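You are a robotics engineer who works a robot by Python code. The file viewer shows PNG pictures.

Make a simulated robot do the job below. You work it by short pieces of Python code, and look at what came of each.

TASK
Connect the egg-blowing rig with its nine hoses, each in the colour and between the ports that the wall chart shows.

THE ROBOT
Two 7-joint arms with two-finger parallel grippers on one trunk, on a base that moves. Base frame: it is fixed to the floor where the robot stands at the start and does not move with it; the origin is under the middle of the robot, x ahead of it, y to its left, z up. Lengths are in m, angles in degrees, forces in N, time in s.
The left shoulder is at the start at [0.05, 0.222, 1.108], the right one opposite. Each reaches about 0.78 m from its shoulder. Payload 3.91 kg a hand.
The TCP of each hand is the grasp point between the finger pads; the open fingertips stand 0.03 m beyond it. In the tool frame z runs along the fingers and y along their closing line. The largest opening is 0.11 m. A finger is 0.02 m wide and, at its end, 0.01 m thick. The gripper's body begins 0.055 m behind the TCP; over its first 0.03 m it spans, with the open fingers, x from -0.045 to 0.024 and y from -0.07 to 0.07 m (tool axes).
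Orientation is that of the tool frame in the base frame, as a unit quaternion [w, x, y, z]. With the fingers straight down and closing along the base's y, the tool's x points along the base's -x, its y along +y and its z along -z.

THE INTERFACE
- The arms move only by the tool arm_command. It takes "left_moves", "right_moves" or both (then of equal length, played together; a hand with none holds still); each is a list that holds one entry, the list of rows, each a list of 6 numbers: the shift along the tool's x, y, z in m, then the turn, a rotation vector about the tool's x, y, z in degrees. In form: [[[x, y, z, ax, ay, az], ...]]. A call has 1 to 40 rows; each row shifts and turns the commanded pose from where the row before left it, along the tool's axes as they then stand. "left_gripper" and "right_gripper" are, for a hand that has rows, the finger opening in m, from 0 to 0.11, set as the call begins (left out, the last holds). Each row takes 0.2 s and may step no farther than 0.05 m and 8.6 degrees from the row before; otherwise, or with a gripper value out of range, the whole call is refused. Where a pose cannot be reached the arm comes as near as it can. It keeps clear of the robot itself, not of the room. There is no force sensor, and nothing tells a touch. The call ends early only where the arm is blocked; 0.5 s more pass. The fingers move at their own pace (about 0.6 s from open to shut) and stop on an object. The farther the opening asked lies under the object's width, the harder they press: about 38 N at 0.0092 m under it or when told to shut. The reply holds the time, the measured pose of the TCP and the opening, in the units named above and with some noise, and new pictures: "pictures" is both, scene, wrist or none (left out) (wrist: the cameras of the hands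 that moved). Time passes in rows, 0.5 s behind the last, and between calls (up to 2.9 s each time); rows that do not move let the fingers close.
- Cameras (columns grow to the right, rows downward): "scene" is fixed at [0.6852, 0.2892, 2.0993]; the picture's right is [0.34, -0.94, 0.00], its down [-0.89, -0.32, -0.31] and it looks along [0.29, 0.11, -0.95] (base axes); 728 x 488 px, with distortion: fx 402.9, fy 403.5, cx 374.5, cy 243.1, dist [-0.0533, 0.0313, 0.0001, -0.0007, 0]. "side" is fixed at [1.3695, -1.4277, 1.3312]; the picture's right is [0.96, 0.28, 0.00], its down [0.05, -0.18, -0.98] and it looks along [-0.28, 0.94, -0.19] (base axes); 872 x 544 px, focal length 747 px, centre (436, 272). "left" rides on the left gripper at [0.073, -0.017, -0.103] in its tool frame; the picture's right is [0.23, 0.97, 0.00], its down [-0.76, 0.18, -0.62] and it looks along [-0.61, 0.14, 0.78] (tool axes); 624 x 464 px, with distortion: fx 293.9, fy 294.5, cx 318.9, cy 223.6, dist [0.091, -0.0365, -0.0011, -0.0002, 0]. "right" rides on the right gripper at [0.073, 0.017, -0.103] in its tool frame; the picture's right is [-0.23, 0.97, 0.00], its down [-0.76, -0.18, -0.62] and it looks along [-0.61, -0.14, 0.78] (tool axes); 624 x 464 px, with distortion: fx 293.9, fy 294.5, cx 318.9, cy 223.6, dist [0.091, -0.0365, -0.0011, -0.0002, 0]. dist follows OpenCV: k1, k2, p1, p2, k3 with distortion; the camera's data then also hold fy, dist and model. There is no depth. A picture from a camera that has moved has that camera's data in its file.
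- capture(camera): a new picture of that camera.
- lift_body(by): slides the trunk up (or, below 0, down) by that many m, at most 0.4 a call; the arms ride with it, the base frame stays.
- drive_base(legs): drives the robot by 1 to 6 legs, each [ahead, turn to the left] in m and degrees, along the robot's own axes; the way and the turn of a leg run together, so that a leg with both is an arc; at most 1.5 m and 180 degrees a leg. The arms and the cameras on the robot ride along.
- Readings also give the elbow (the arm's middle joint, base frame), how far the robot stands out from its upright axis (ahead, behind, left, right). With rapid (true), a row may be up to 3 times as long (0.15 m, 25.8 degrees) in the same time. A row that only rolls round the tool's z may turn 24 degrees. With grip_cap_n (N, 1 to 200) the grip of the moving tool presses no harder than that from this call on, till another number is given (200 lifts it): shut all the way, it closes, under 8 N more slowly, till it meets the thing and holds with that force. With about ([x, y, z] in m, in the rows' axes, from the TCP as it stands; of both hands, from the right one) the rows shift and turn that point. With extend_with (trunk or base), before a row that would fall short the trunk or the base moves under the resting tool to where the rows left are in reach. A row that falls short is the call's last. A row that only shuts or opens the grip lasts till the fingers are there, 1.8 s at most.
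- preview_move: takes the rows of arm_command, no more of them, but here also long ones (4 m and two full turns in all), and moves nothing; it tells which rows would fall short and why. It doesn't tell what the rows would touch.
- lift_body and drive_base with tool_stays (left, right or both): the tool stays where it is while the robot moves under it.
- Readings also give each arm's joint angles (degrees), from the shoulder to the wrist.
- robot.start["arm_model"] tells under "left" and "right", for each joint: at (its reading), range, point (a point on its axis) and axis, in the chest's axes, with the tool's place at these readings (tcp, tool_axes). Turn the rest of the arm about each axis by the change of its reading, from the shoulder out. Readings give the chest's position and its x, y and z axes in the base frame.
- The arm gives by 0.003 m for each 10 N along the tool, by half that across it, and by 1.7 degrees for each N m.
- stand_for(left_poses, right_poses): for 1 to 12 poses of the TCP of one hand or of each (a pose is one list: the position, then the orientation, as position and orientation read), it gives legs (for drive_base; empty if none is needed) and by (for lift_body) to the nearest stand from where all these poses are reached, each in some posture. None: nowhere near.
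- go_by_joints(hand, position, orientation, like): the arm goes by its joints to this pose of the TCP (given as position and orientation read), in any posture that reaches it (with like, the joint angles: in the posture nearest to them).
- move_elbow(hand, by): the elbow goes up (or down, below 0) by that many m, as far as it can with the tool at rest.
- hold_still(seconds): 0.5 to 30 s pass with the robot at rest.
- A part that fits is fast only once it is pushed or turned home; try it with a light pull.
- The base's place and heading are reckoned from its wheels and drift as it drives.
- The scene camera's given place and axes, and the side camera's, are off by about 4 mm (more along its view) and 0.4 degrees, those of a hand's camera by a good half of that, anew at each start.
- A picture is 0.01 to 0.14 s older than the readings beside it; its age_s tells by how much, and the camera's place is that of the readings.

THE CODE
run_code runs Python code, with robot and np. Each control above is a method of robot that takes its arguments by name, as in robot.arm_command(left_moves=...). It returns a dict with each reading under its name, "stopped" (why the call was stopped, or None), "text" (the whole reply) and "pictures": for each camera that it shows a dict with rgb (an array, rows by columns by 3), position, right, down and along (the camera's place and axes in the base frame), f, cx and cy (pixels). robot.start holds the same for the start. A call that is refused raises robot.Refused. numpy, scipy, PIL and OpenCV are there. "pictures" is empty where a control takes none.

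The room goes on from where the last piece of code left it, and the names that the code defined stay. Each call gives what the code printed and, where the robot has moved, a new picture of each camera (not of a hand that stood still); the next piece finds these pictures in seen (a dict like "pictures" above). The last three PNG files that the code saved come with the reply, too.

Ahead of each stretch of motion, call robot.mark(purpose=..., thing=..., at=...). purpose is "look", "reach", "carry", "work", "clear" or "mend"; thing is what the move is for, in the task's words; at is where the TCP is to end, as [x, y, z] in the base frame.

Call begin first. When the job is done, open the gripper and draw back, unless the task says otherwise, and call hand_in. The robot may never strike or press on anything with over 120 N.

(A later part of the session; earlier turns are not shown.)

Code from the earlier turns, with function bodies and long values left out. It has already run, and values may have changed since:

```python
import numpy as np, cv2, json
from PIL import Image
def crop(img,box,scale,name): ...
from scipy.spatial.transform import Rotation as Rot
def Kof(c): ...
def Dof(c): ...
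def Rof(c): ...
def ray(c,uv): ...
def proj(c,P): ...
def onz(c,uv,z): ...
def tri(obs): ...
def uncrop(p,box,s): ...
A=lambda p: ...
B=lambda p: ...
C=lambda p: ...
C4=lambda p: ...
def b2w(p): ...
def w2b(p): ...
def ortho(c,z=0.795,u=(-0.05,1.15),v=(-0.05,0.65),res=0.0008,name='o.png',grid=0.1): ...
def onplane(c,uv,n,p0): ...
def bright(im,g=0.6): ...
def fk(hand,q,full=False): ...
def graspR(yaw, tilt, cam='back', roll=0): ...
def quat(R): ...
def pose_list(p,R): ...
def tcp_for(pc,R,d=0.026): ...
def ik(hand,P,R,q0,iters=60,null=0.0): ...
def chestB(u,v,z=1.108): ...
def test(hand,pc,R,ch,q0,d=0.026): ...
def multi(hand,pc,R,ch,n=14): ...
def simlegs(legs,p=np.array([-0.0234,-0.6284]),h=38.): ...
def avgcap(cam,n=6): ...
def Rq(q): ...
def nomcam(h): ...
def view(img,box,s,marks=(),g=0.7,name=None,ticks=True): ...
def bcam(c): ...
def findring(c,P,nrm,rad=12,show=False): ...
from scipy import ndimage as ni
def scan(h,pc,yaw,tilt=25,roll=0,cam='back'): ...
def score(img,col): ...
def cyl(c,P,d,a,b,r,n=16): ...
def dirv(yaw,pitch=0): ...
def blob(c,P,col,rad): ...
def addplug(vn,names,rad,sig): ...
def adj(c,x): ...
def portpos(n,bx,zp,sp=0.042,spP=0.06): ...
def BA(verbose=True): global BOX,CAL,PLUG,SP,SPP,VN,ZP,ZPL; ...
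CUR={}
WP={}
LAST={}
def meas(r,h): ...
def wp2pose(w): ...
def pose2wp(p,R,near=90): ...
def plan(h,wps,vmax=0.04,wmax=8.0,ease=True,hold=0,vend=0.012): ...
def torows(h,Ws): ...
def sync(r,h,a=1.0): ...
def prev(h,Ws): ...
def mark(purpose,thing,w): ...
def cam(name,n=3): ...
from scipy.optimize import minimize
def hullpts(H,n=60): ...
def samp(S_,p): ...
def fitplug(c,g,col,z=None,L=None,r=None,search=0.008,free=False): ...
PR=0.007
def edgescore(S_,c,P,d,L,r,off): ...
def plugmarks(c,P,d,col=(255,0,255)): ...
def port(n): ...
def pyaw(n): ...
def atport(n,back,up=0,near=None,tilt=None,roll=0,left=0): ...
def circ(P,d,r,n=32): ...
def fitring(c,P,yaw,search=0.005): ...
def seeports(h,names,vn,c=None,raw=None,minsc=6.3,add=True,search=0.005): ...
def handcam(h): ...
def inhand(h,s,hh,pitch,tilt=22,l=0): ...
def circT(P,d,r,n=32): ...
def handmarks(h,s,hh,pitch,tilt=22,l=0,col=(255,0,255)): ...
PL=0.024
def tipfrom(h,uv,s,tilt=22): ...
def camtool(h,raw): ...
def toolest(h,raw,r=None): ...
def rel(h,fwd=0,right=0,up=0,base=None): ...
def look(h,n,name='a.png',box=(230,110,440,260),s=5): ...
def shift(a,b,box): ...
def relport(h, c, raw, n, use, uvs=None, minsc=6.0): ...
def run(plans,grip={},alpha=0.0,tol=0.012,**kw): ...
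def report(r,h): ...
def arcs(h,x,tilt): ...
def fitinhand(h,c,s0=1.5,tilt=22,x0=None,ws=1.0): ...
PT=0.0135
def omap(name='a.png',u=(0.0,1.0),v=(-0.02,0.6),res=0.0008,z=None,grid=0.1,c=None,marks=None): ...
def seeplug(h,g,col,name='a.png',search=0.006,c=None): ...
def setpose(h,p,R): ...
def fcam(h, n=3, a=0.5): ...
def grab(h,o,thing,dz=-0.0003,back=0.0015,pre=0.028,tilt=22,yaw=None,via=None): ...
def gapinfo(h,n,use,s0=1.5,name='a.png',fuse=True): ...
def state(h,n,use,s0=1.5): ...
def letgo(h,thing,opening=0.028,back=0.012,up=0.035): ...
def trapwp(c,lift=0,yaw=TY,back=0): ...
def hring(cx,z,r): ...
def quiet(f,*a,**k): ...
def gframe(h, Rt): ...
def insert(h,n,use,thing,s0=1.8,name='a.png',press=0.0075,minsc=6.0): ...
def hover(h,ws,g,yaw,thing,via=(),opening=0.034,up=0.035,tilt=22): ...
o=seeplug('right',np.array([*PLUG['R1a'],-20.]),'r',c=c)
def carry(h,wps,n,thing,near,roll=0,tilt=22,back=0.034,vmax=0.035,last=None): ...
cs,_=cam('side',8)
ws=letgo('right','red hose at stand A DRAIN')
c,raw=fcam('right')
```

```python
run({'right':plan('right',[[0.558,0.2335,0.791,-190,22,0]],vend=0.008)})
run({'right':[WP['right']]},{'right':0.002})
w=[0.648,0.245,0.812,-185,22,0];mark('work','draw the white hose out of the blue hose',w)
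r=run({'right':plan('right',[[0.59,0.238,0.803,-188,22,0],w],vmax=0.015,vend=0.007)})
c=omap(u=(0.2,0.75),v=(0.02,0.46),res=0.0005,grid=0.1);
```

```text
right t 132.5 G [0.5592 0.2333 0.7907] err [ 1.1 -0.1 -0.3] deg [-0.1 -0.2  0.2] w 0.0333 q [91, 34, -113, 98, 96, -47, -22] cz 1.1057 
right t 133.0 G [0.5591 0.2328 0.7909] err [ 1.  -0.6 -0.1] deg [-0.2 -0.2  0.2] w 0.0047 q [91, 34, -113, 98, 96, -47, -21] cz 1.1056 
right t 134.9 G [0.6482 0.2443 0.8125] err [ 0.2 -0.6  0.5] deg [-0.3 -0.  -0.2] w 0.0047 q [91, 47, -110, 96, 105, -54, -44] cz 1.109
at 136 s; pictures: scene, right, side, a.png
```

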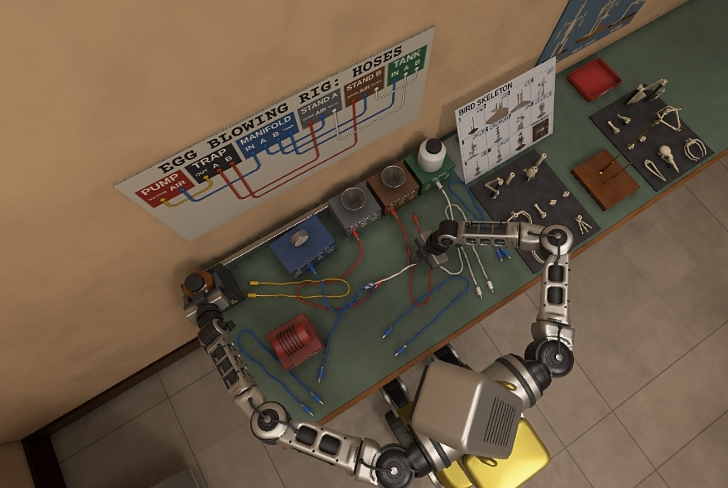

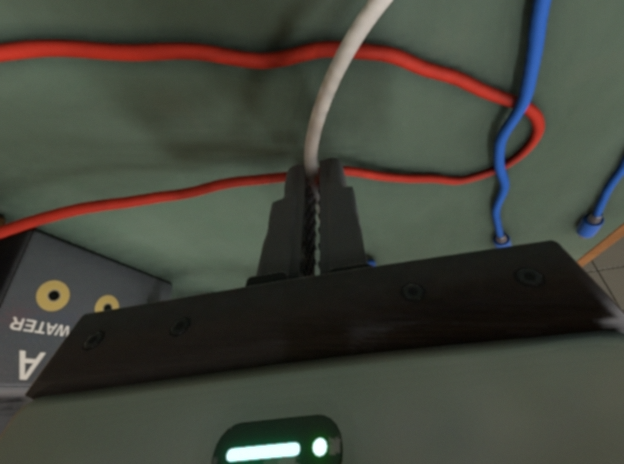

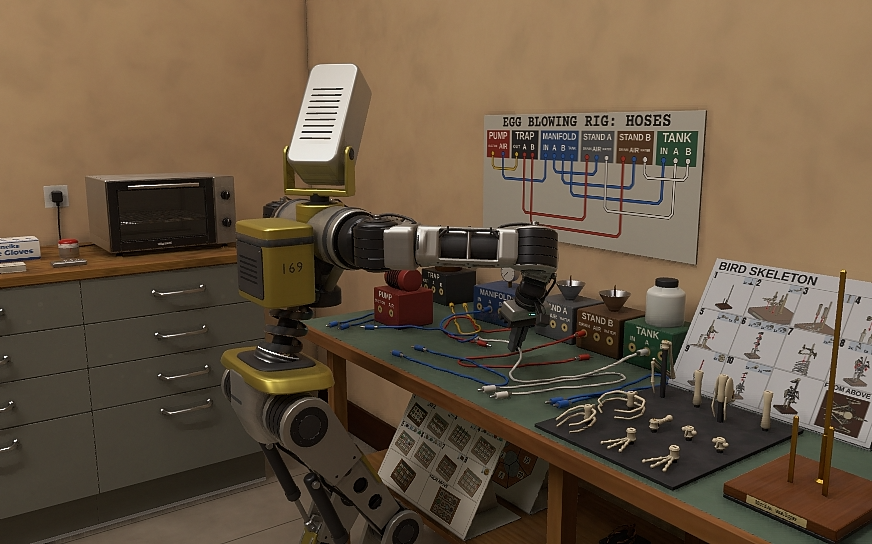

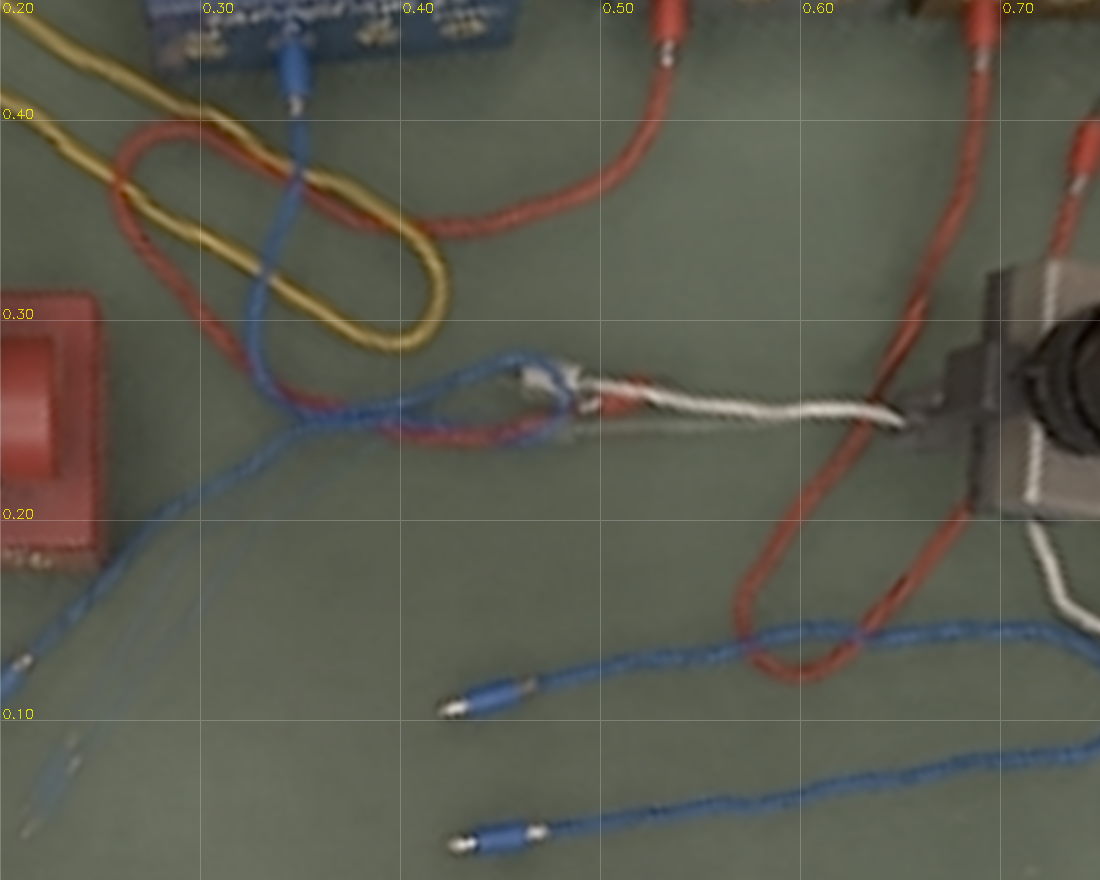

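```python
c=omap(u=(0.05,0.75),v=(0.02,0.46),res=0.0005,grid=0.1);
cs,_=cam('side',8);view(cs['rgb'],(425,305,525,365),13,name='b.png');
```

```text
at 136 s; pictures: a.png, b.png
```

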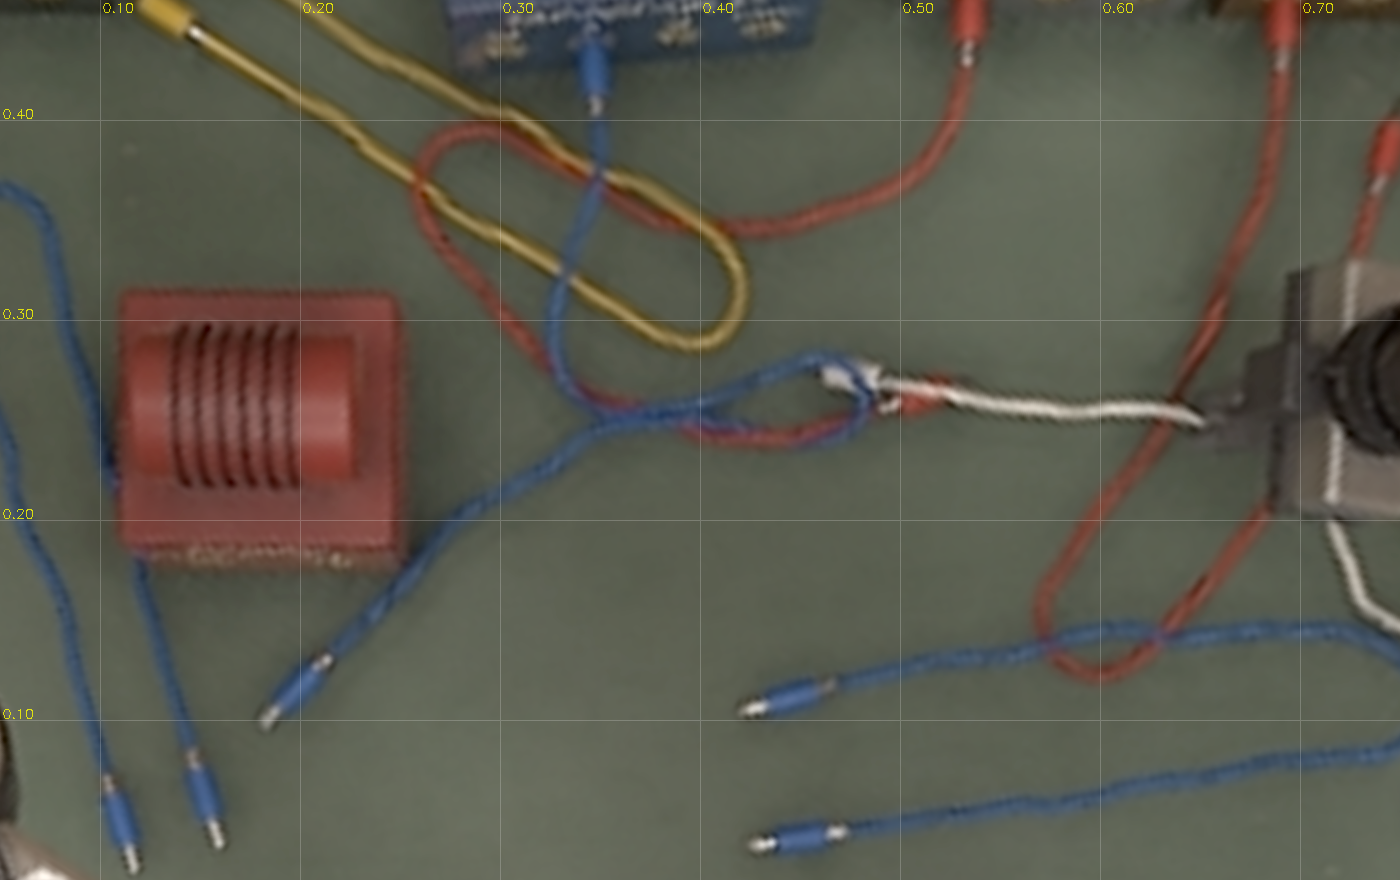

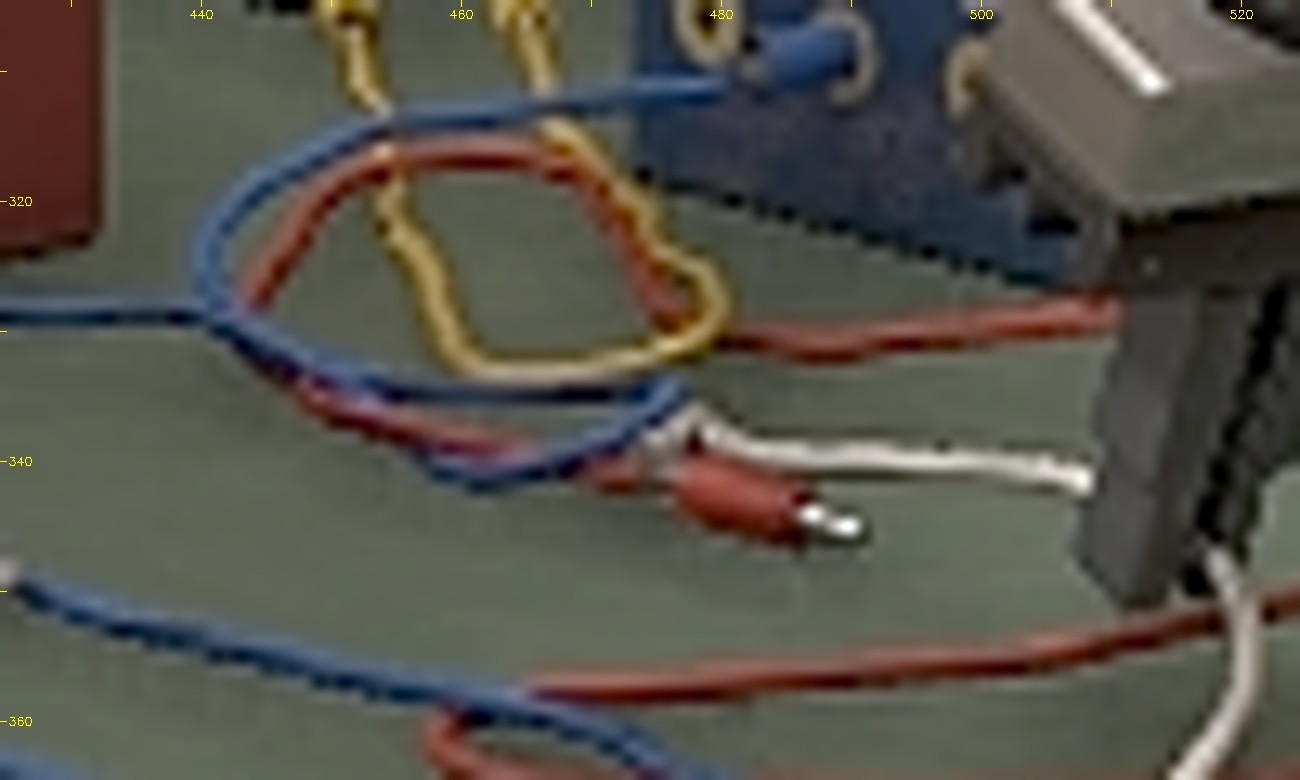

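```python
w=[0.735,0.285,0.797,-190,22,0];mark('work','draw the white hose out of the blue hose',w)
r=run({'right':plan('right',[[0.70,0.262,0.808,-187,22,0],w],vmax=0.018,vend=0.007,hold=2)})
cam('scene',3)
c=omap(u=(0.05,0.8),v=(0.02,0.46),res=0.0005,grid=0.1);
cs,_=cam('side',8);view(cs['rgb'],(425,305,545,365),11,name='b.png');
```

```text
right t 137.7 G [0.7352 0.2849 0.7976] err [ 0.1 -0.1  0.6] deg [ 0.1 -0.2 -0.2] w 0.0047 q [88, 51, -107, 82, 111, -58, -58] cz 1.1088
at 138 s; pictures: scene, right, side, a.png, b.png
```

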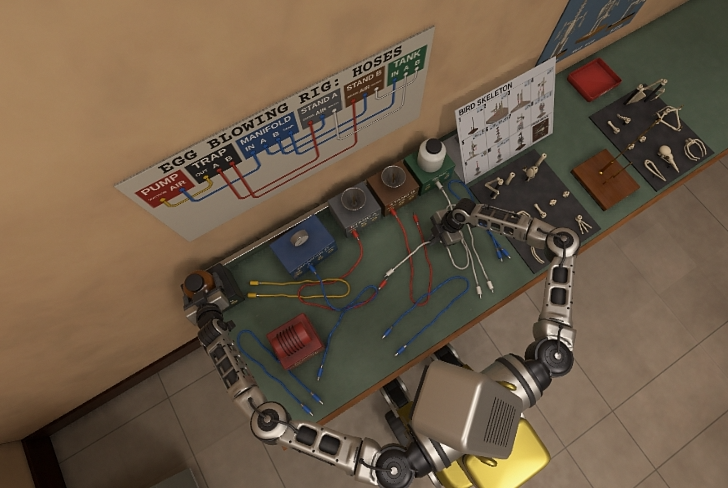

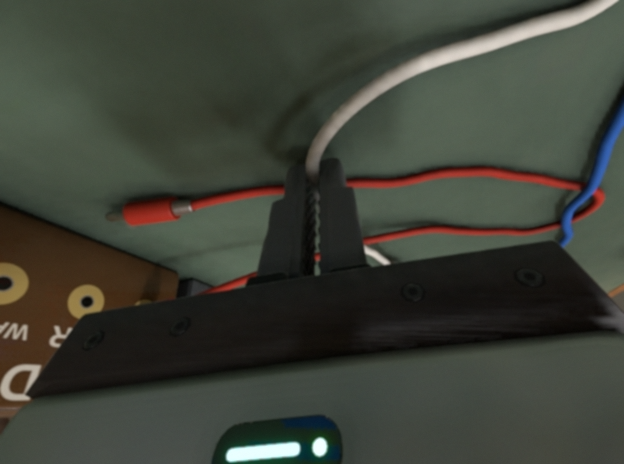

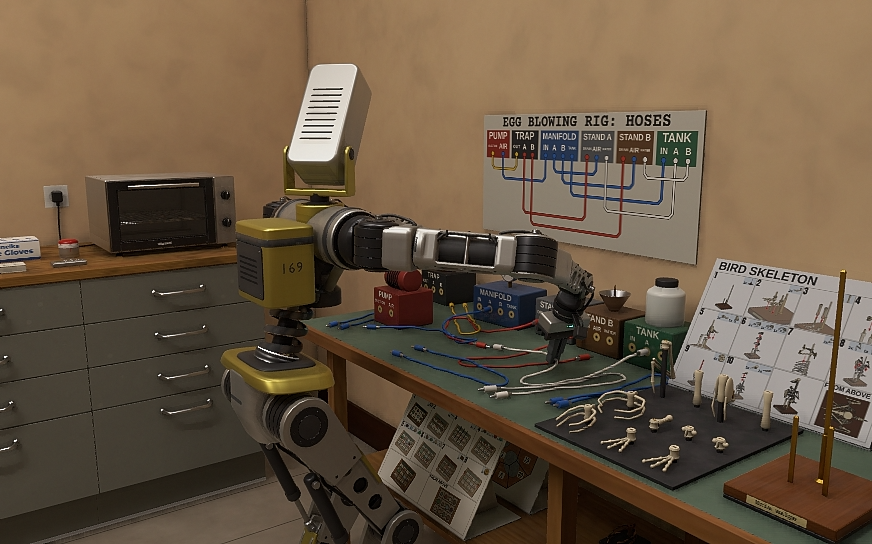

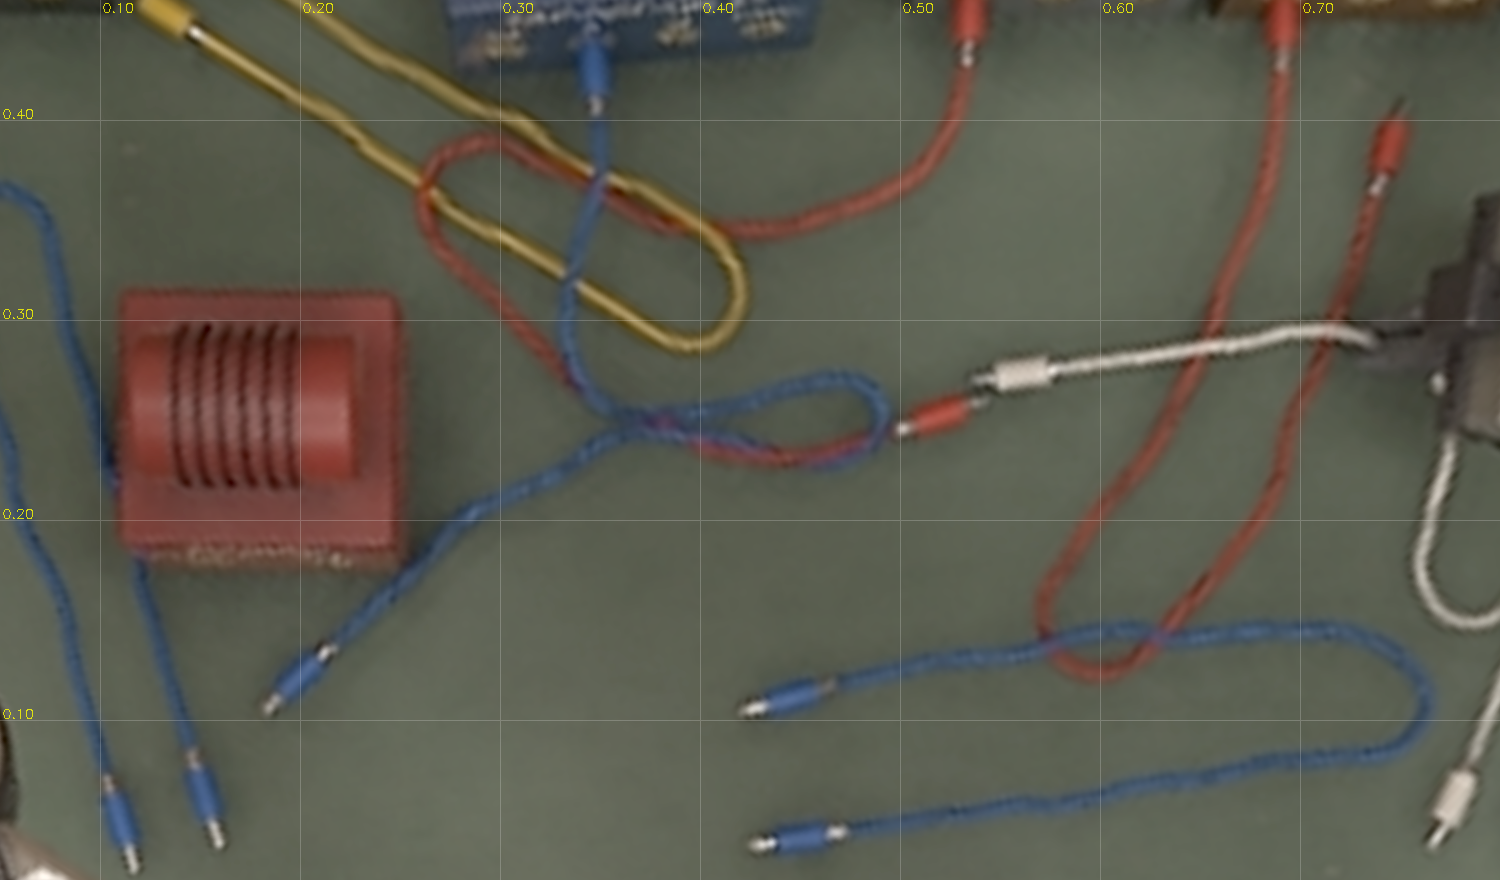

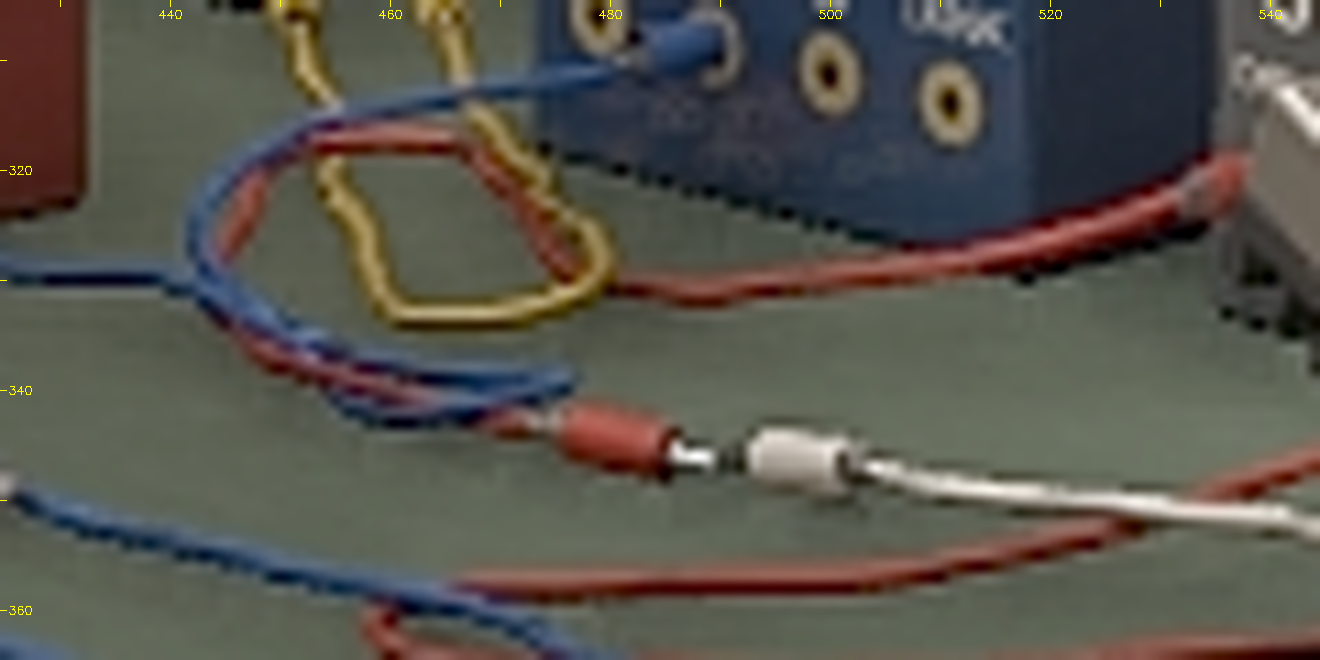

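```python
ws=letgo('right','white hose',opening=0.02,back=0.0,up=0.04)
run({'right':plan('right',ws+[[0.64,0.283,0.85,-180,22,0]],vend=0.02)},{'right':0.03})
def sceneplug(g,col,search=0.02,yaws=(0,),c=None):
    c=c or cam('scene',4)[0];best=None
    for dy in yaws:
        o,s=fitplug(c,[g[0],g[1],g[2]+dy],col,search=search)
        if best is None or s>best[1]: best=(o,s)
    print('scene plug',best[0].round(4),round(best[1],1));return best[0]
cs,_=cam('side',3);print(onz(cs,blob(cs,np.array([0.561,0.274,0.79]),'w',12) if blob(cs,np.array([0.561,0.274,0.79]),'w',12) is not None else (0,0),ZPL))
r=hover('right',[],(0.561,0.274),-174,'white hose',opening=0.03)
c,raw=fcam('right');o=seeplug('right',np.array([0.561,0.274,186.]),'w',c=c,search=0.012)
```

```text
right t 138.3 G [0.7343 0.2848 0.7978] err [ 0.2 -0.3  0.8] deg [-0.1 -0.3 -0.1] w 0.0197 q [88, 51, -107, 82, 111, -58, -58] cz 1.1088 
right t 140.0 G [0.6405 0.281  0.8519] err [ 0.5 -2.1  1.9] deg [ 0.1 -0.  -0.2] w 0.0296 q [94, 41, -106, 85, 112, -62, -54] cz 1.1054 
[0.5804 0.2855 0.7888]
preview 6 every row is in reach
right t 141.3 G [0.5618 0.2726 0.8242] err [-1.2 -1.6  0.4] deg [-0.2 -0.2 -0.4] w 0.0296 q [90, 30, -106, 82, 109, -59, -52] cz 1.1119 
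plug [  0.5385   0.2695 229.3486] moved [-22.5  -4.5] score 3.8
at 141 s; pictures: scene, right, side, a.png
```

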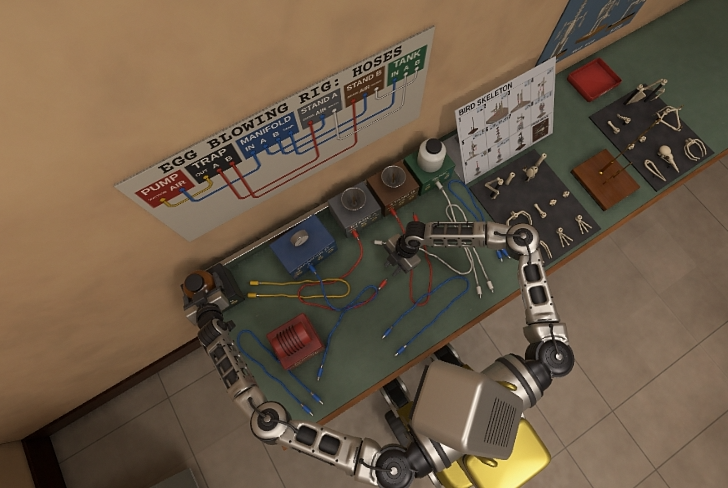

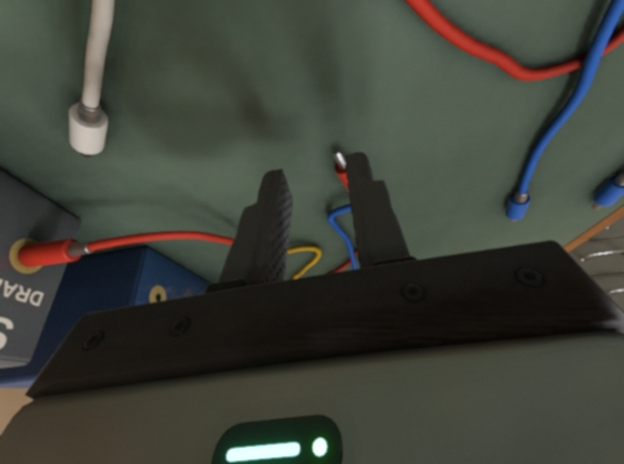

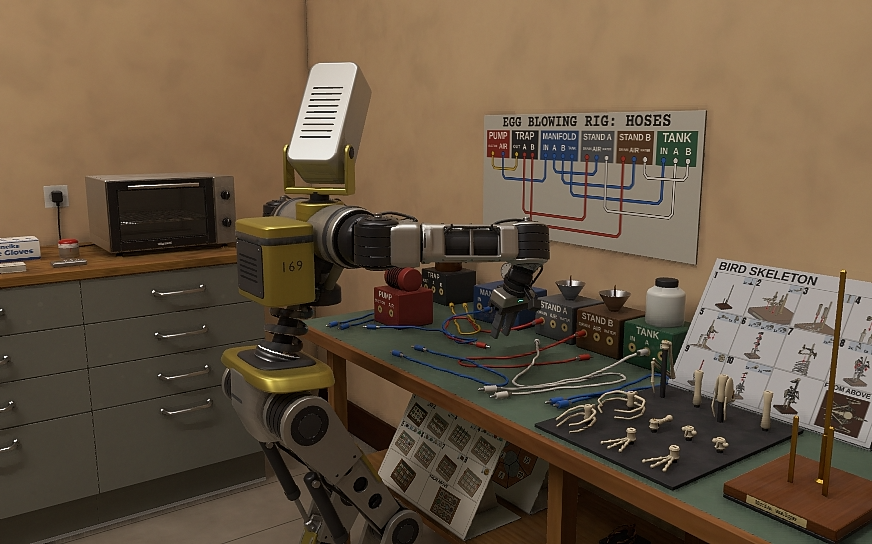

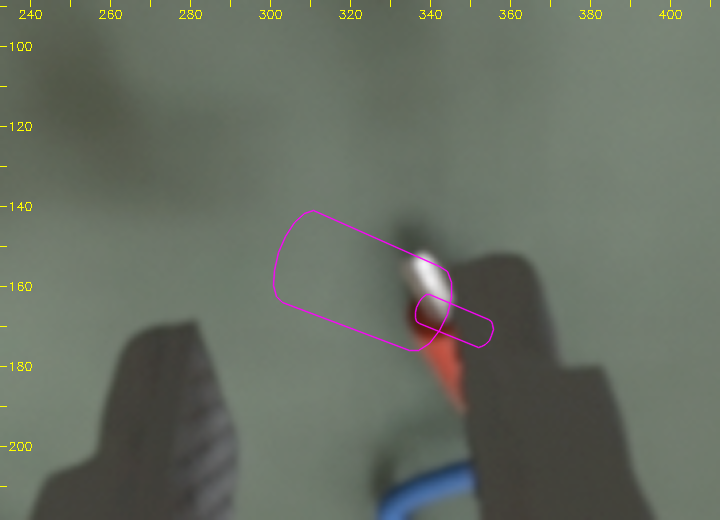

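```python
def fit3(cams,g,col,z0=None,pitch0=0):
    Ss=[(c,ni.gaussian_filter(score(c['rgb'],col),0.5),w) for c,w in cams]
    def f(x,k):
        P=np.array([g[0],g[1],z0 or ZPL])+x[:3]/1e3;d=dirv(g[2]+3*x[3],pitch0+3*x[4])
        low=P[2]-0.012*abs(d[2])-0.007-(ZPL-0.007)
        return -sum(w*edgescore(S_,c,P,d,PL,PR,k*max(0.7,0.0009*c['f']/np.linalg.norm(P-c['position']))) for c,S_,w in Ss)+1e6*min(low+0.0005,0)**2+0.002*x[2]**2
    x=np.zeros(5)
    for k in(2,1): s=minimize(f,x,args=(k,),method='Nelder-Mead',options=dict(initial_simplex=np.vstack([x,x+np.eye(5)*k*1.0]),xatol=0.03,fatol=1e-3,maxiter=900));x=s.x
    P=np.array([g[0],g[1],z0 or ZPL])+x[:3]/1e3;yaw,pit=g[2]+3*x[3],pitch0+3*x[4];print('P',P.round(4),'yaw %.1f pitch %.1f score %.1f'%(yaw,pit,-s.fun))
    ims=[]
    for c,S_,w in Ss:
        uv=proj(c,P)[0];half=int(max(14,0.035*c['f']/np.linalg.norm(P-c['position'])));half=min([14,20,28,35,42,60,70,84],key=lambda k:abs(k-half))
        ims.append(view(c['rgb'],(int(uv[0])-half,int(uv[1])-half,int(uv[0])+half,int(uv[1])+half),420/(2*half),plugmarks(c,P,dirv(yaw,pit)),ticks=False))
    Image.fromarray(np.hstack(ims)).save('a.png');return P,yaw,pit
cc,_=cam('scene',6);cs,_=cam('side',6)
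P,e=tri([(c,(88,130)),(cc,(378.5,242.5))]);print(P,e)
o,s=fitplug(c,[P[0],P[1],145],'w',z=max(P[2],ZPL));print(o,s)
P,yaw,pit=fit3([(c,1),(cc,0.6),(cs,0.6)],o,'w',z0=max(P[2],ZPL))
omap(name='b.png',u=(0.45,0.95),v=(0.05,0.48),res=0.0006,c=cc);
```

```text
[0.5853 0.3793 0.7932] [np.float64(0.00023716842187319805), np.float64(0.00023716842187335445)]
[  0.5871   0.3774 137.8877] 7.307820442566221
P [0.5833 0.3816 0.791 ] yaw 135.2 pitch -13.8 score 15.4
at 141 s; pictures: a.png, b.png
```

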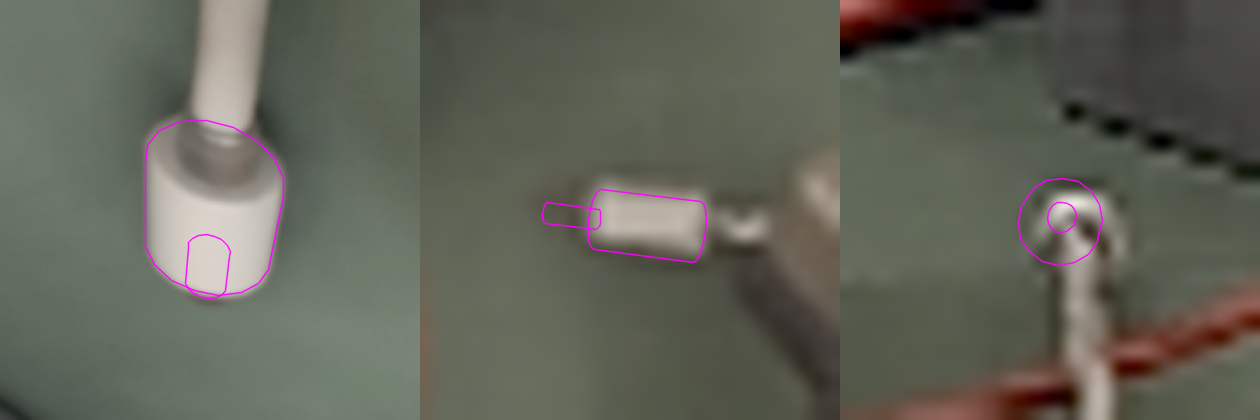

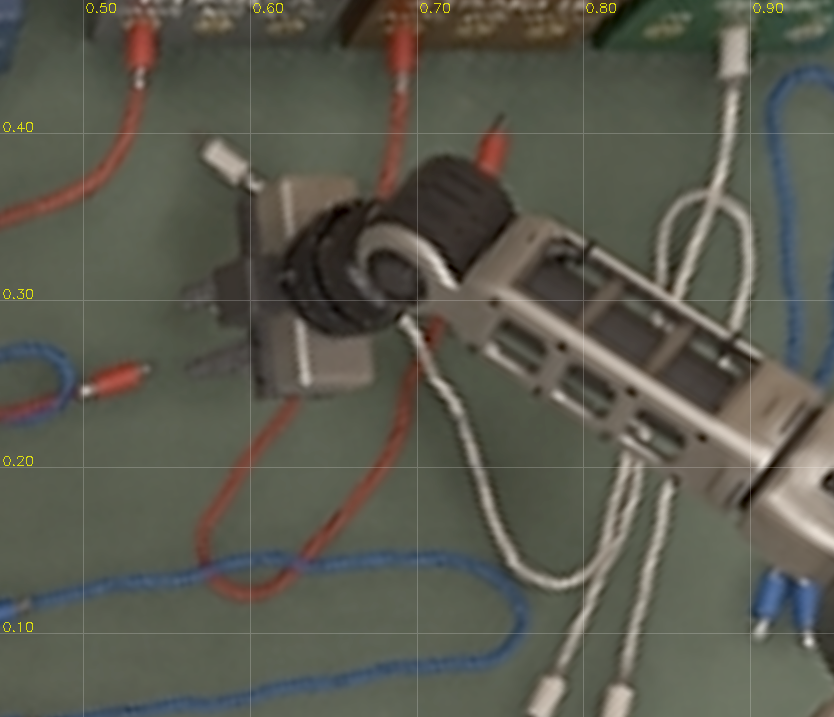

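```python
r=hover('right',[],P[:2],-223,'white hose',opening=0.03,tilt=9,up=0.03)
c,raw=fcam('right')
P,yaw,pit=fit3([(c,1),(cc,0.6)],[P[0],P[1],137],'w',z0=P[2],pitch0=pit)
```

```text
preview 8 every row is in reach
right t 143.2 G [0.5859 0.3817 0.8197] err [1.3 1.4 0.9] deg [ 0.1  0.3 -0.1] w 0.0296 q [92, 12, -113, 52, 108, -64, -12] cz 1.1094 
P [0.585  0.3824 0.7911] yaw 135.6 pitch -13.4 score 13.6
at 143 s; pictures: scene, right, side, a.png
```

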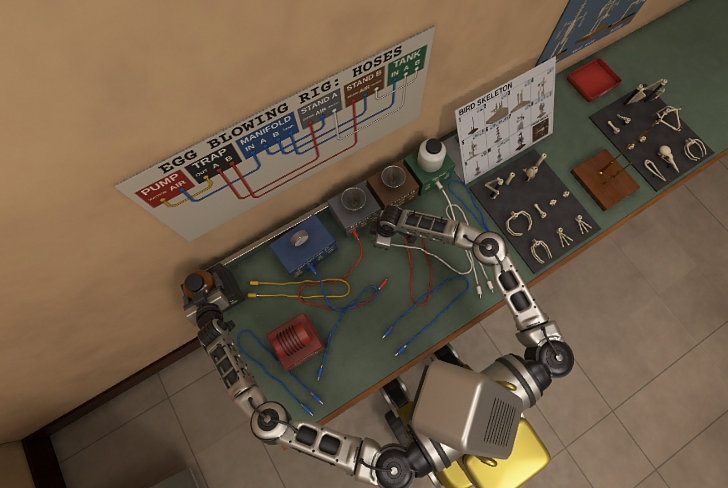

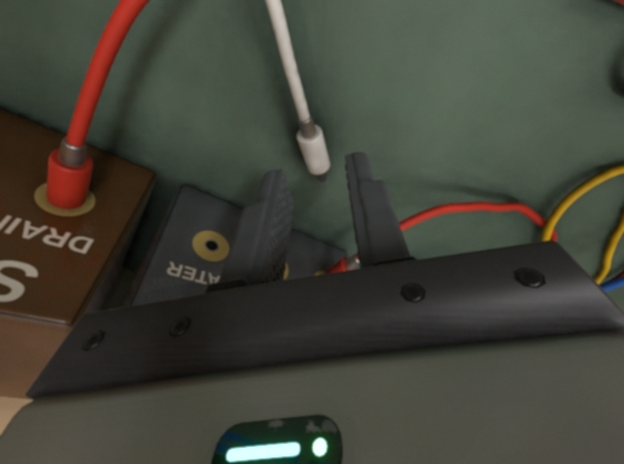

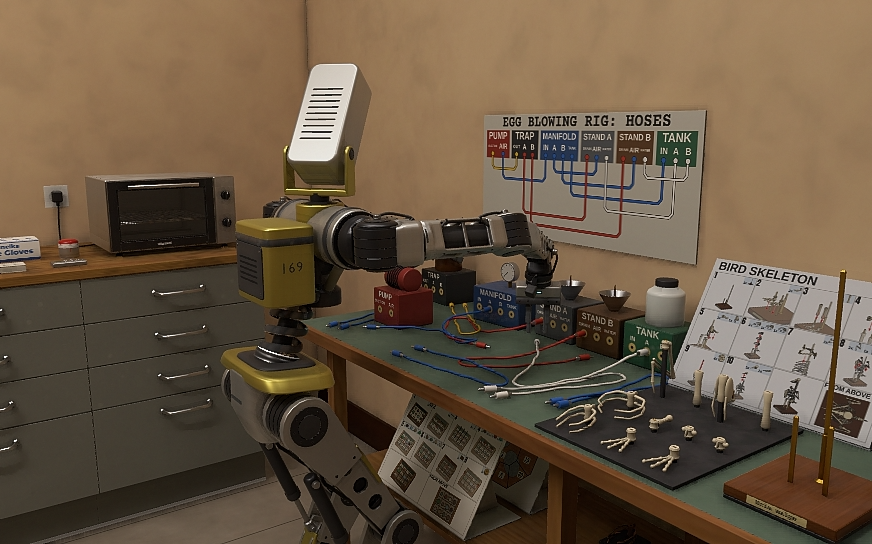

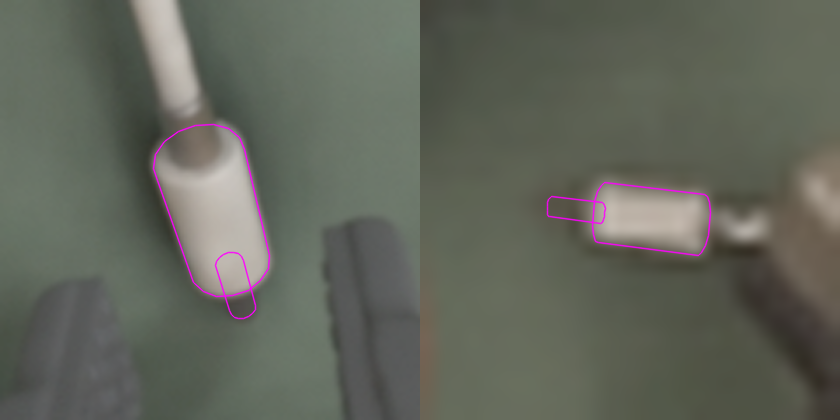

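```python
def fitinhand(h,c,s0=1.5,tilt=22,x0=None,ws=1.0):
    I=[ni.gaussian_filter(np.log(c['rgb'][...,k].astype(float)+12),0.6) for k in range(3)]
    def sco(x):
        t=0
        for p,n,w in arcs(h,x,tilt):
            g=np.array([samp(i,p+0.8*n)-samp(i,p-0.8*n) for i in I]);t+=w*np.sqrt(np.linalg.norm(g.mean(1))+1e-4)
        return t-0.02*ws*(x[0]-s0)**2-0.03*x[3]**2
    st=[[s0,hh,p,0] for hh in np.arange(-4.5,2.6,0.5) for p in np.arange(-10.5,10.6,1.5)];x=np.array(max(st,key=sco),float)
    s=minimize(lambda x:-sco(x),x,method='Nelder-Mead',options=dict(initial_simplex=np.vstack([x,x+np.diag([.4,.3,1,.2])]),xatol=0.02,fatol=1e-5))
    P,d=inhand(h,s.x[0]/1e3,s.x[1]/1e3,s.x[2],tilt,s.x[3]/1e3);tip=proj(handcam(h),circT(P+(PL/2+PT-0.0024)*d,d,0.0025))
    print('in hand s,h,pitch,l',s.x.round(2),'score',round(-s.fun,2))
    return s.x,[(p,(255,0,255),'l') for p,n,w in arcs(h,s.x,tilt)]+[(tip,(0,255,255),'c')]
LAT={'right':0.5,'left':-0.2}
def insert(h,n,use,thing,s0=1.8,name='a.png',press=0.007,minsc=6.0,maxpitch=7):
    ims=[]
    def measure():
        c,raw=fcam(h,4);x,mk=quiet(fitinhand,h,c,s0,tilt=WP[h][4]);o=quiet(relport,h,c,raw,n,use,minsc=minsc)
        gap=o[0]-x[0]-25.5-1.0;dr=o[1]-LAT[h];du=o[2]-x[1]+0.8
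        print('hand',x.round(1),'port',o.round(1),'gap %.1f right %.1f up %.1f'%(gap,dr,du))
        ims.append(view(c['rgb'],(285,135,350,240),4,mk,g=0.5));save();return x,o,gap,dr,du
    def save(): Image.fromarray(np.hstack(ims)).save(name)
    def depth():
        c,raw=cam(h,3);o=quiet(relport,h,c,raw,n,use,minsc=minsc);ims.append(view(c['rgb'],(285,135,350,240),4,g=0.5));save()
        give=-(meas(LAST['r'],h)[0]-CUR[h][0])@dirv(WP[h][3])*1e3
        print('   port',o.round(1),'shoulder gap %.1f give %.1f'%(o[0]-x[0]-12,give));return o,give
    def shiftby(f,dr,du,dp):
        w=WP[h].copy();R=Rot.from_rotvec(dirv(w[3])*np.radians(w[5])).as_matrix()
        w[:3]+=f/1e3*dirv(w[3])+R@(dr/1e3*dirv(w[3]-90)+np.array([0,0,du/1e3]));w[4]-=dp;return w
    go=lambda Ws:quiet(run,{h:Ws},tol=0.03)
    mark('work',thing,shiftby(20,0,0,0))
    x,o,gap,dr,du=measure()
    assert abs(x[2])<maxpitch and -4.5<x[1]<2.5 and gap>0 and max(abs(dr),abs(du))<7,'odd measure'
    dp=x[2] if abs(x[2])>1.0 else 0
    if np.hypot(dr,du)>2.0 or abs(dp)>3 or gap>10:
        go(plan(h,[shiftby(max(gap-4.0,0),dr,du+(0 if dp else -24*np.radians(x[2])),dp)],vend=0.003))
        x,o,gap,dr,du=measure();dp=0
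        assert max(abs(dr),abs(du))<3
    if not dp: du-=24*np.radians(x[2])
    b=shiftby(0,dr,du,dp);f0=o[0];e=gap+6
    fs=np.linspace(min(1.5,gap/2),e,int(np.ceil((e-1.5)/2.8))+1)
    go([rel(h,f/1e3,base=b) for f in fs])
    o,give=depth();LAST['ins']=(b,x,f0,e)
    if o[0]-x[0]-12>12.3: print('NOT IN');return False
    seat=f0-x[0]-13.8;top=seat+press*1e3
    go([rel(h,f/1e3,base=b) for f in np.linspace(e,top,6)[1:]])
    o,give=depth()
    if o[0]-x[0]-12>3.0 or give<5:
        top+=2.5;go([rel(h,top/1e3,base=b)]);o,give=depth()
    tr=f0-o[0];LAST['ins']=(b,x,f0,top);neutral=top-0.5*(give+top-tr)
    mark('work','light pull on '+thing,rel(h,(neutral-1.8)/1e3,base=b))
    go([rel(h,f/1e3,base=b) for f in(0.5*(top+neutral),neutral,neutral-1.8)])
    o2,g2=depth();ok=(o2[0]-o[0]<0.7) and (o2[0]-x[0]-12<3.2);print('SEATED' if ok else 'CHECK');return ok
r=grab('right',[P[0],P[1],yaw],'white hose',dz=0.002,tilt=9,pre=0.026,back=0.0015)
r=carry('right',[[0.592,0.378,0.81,-232,13,0]],'A3','white hose to stand A WATER',-270,roll=6,vmax=0.02,last=atport('A3',0.052,0.005,-270,20,5)[:3]+[-260,20,5])
insert('right','A3',['A1','A2','A3'][1:],'white hose in stand A WATER')
```

```text
right t 144.3 G [0.5856 0.3808 0.7913] err [-0.6 -0.5  0.5] deg [ 0.  -0.3  0.3] w 0.0255 q [88, 11, -113, 49, 106, -62, -11] cz 1.1094 
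right t 144.8 G [0.5864 0.3821 0.791 ] err [0.2 0.7 0.2] deg [ 0.  -0.3  0.3] w 0.0126 q [88, 11, -113, 49, 106, -62, -11] cz 1.1094 
preview 8 every row is in reach
right t 146.7 G [0.6137 0.4192 0.8223] err [-0.8 -0.1 -0.6] deg [-0.1 -0.1  0.3] w 0.0126 q [97, 17, -123, 62, 99, -46, 46] cz 1.1053 
hand [ 1.8 -0.5  3.8  0.1] port [34.7 -1.  -1.1] gap 6.5 right -1.5 up 0.2
hand [ 1.7 -0.7 -0.   0.1] port [32.9  0.7 -1.4] gap 4.6 right 0.2 up 0.1
   port [23.   0.2 -3.3] shoulder gap 9.3 give 0.9
   port [16.4  0.5 -2.5] shoulder gap 2.7 give 7.8
   port [16.5  0.5 -2.4] shoulder gap 2.8 give -2.5
SEATED
at 151 s; pictures: scene, right, side, a.png
```

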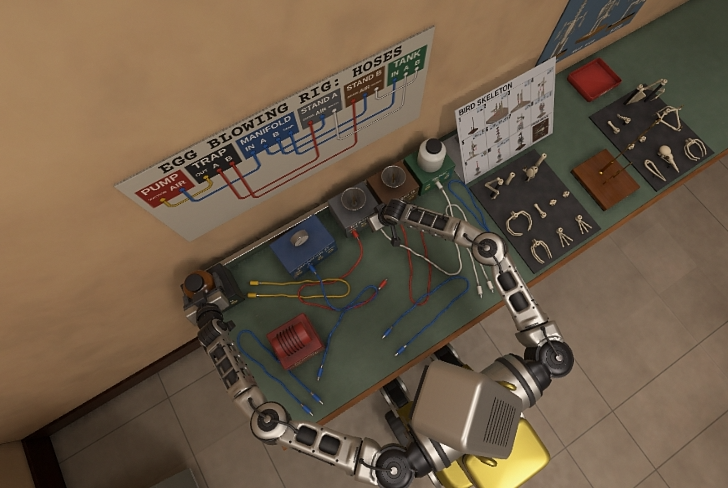

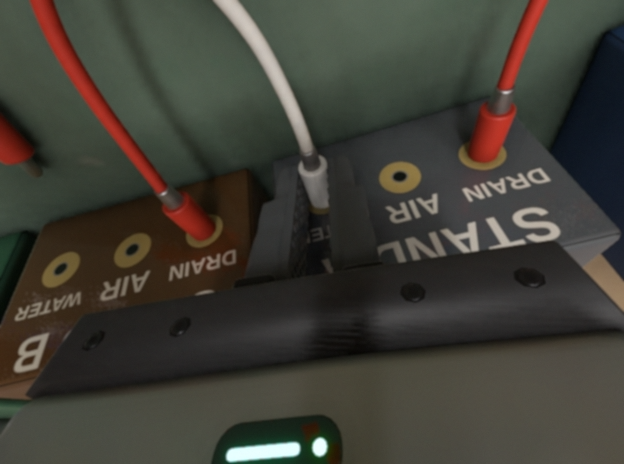

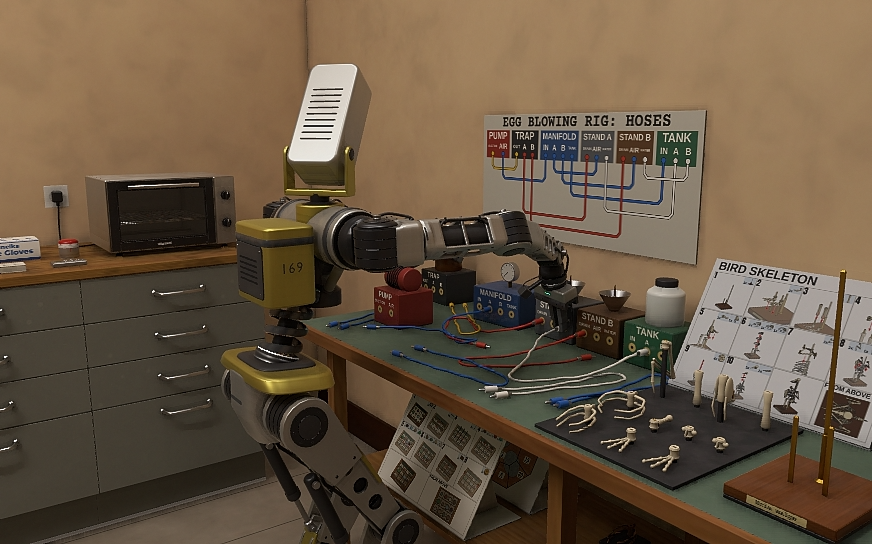

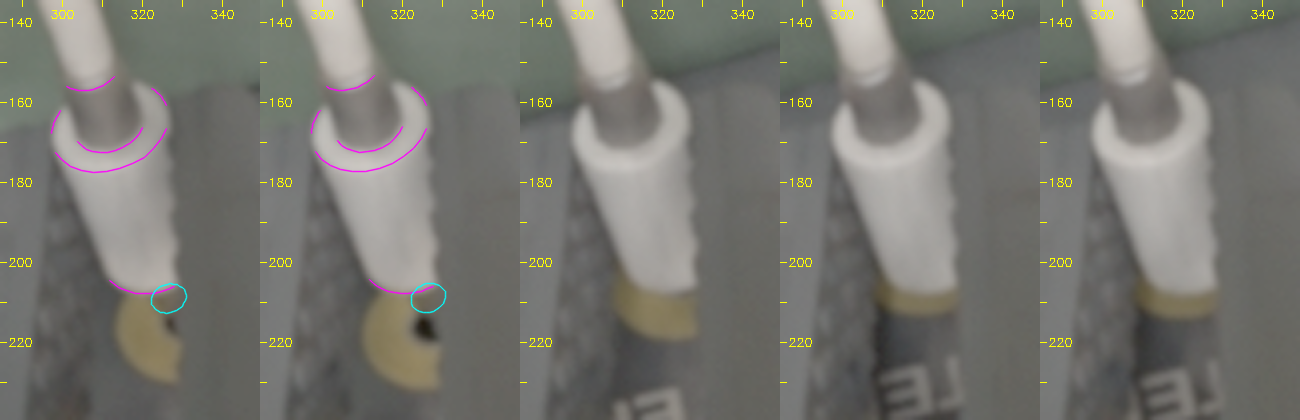

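```python
cc=omap(name='b.png',u=(0.1,0.6),v=(0.02,0.4),res=0.0005,grid=0.05,marks=[(0.322,0.2215)])
ws=letgo('right','white hose at stand A WATER',opening=0.026)
r=hover('right',ws,(0.322,0.2215),-153,'blue hose',via=[[0.54,0.33,0.90,-235,22,2],[0.40,0.25,0.89,-175,22,0]],opening=0.026,up=0.045)
c,raw=fcam('right')
view(c['rgb'],(160,0,480,260),3,[(proj(c,[[0.322,0.2215,z] for z in(0.785,0.795,0.805,0.815)]),(255,0,255))],name='a.png');
```

```text
right t 151.2 G [0.6127 0.4376 0.8226] err [-0.8  0.7 -0.7] deg [ 0.1 -0.3 -0.3] w 0.0265 q [93, 12, -119, 48, 106, -53, 35] cz 1.1083 
preview 20 every row is in reach
right t 155.4 G [0.3239 0.2241 0.834 ] err [0.2 1.7 0.2] deg [ 0.2  0.1 -0. ] w 0.0265 q [87, -11, -101, 54, 112, -67, -59] cz 1.1056
at 155 s; pictures: scene, right, side, b.png, a.png
```

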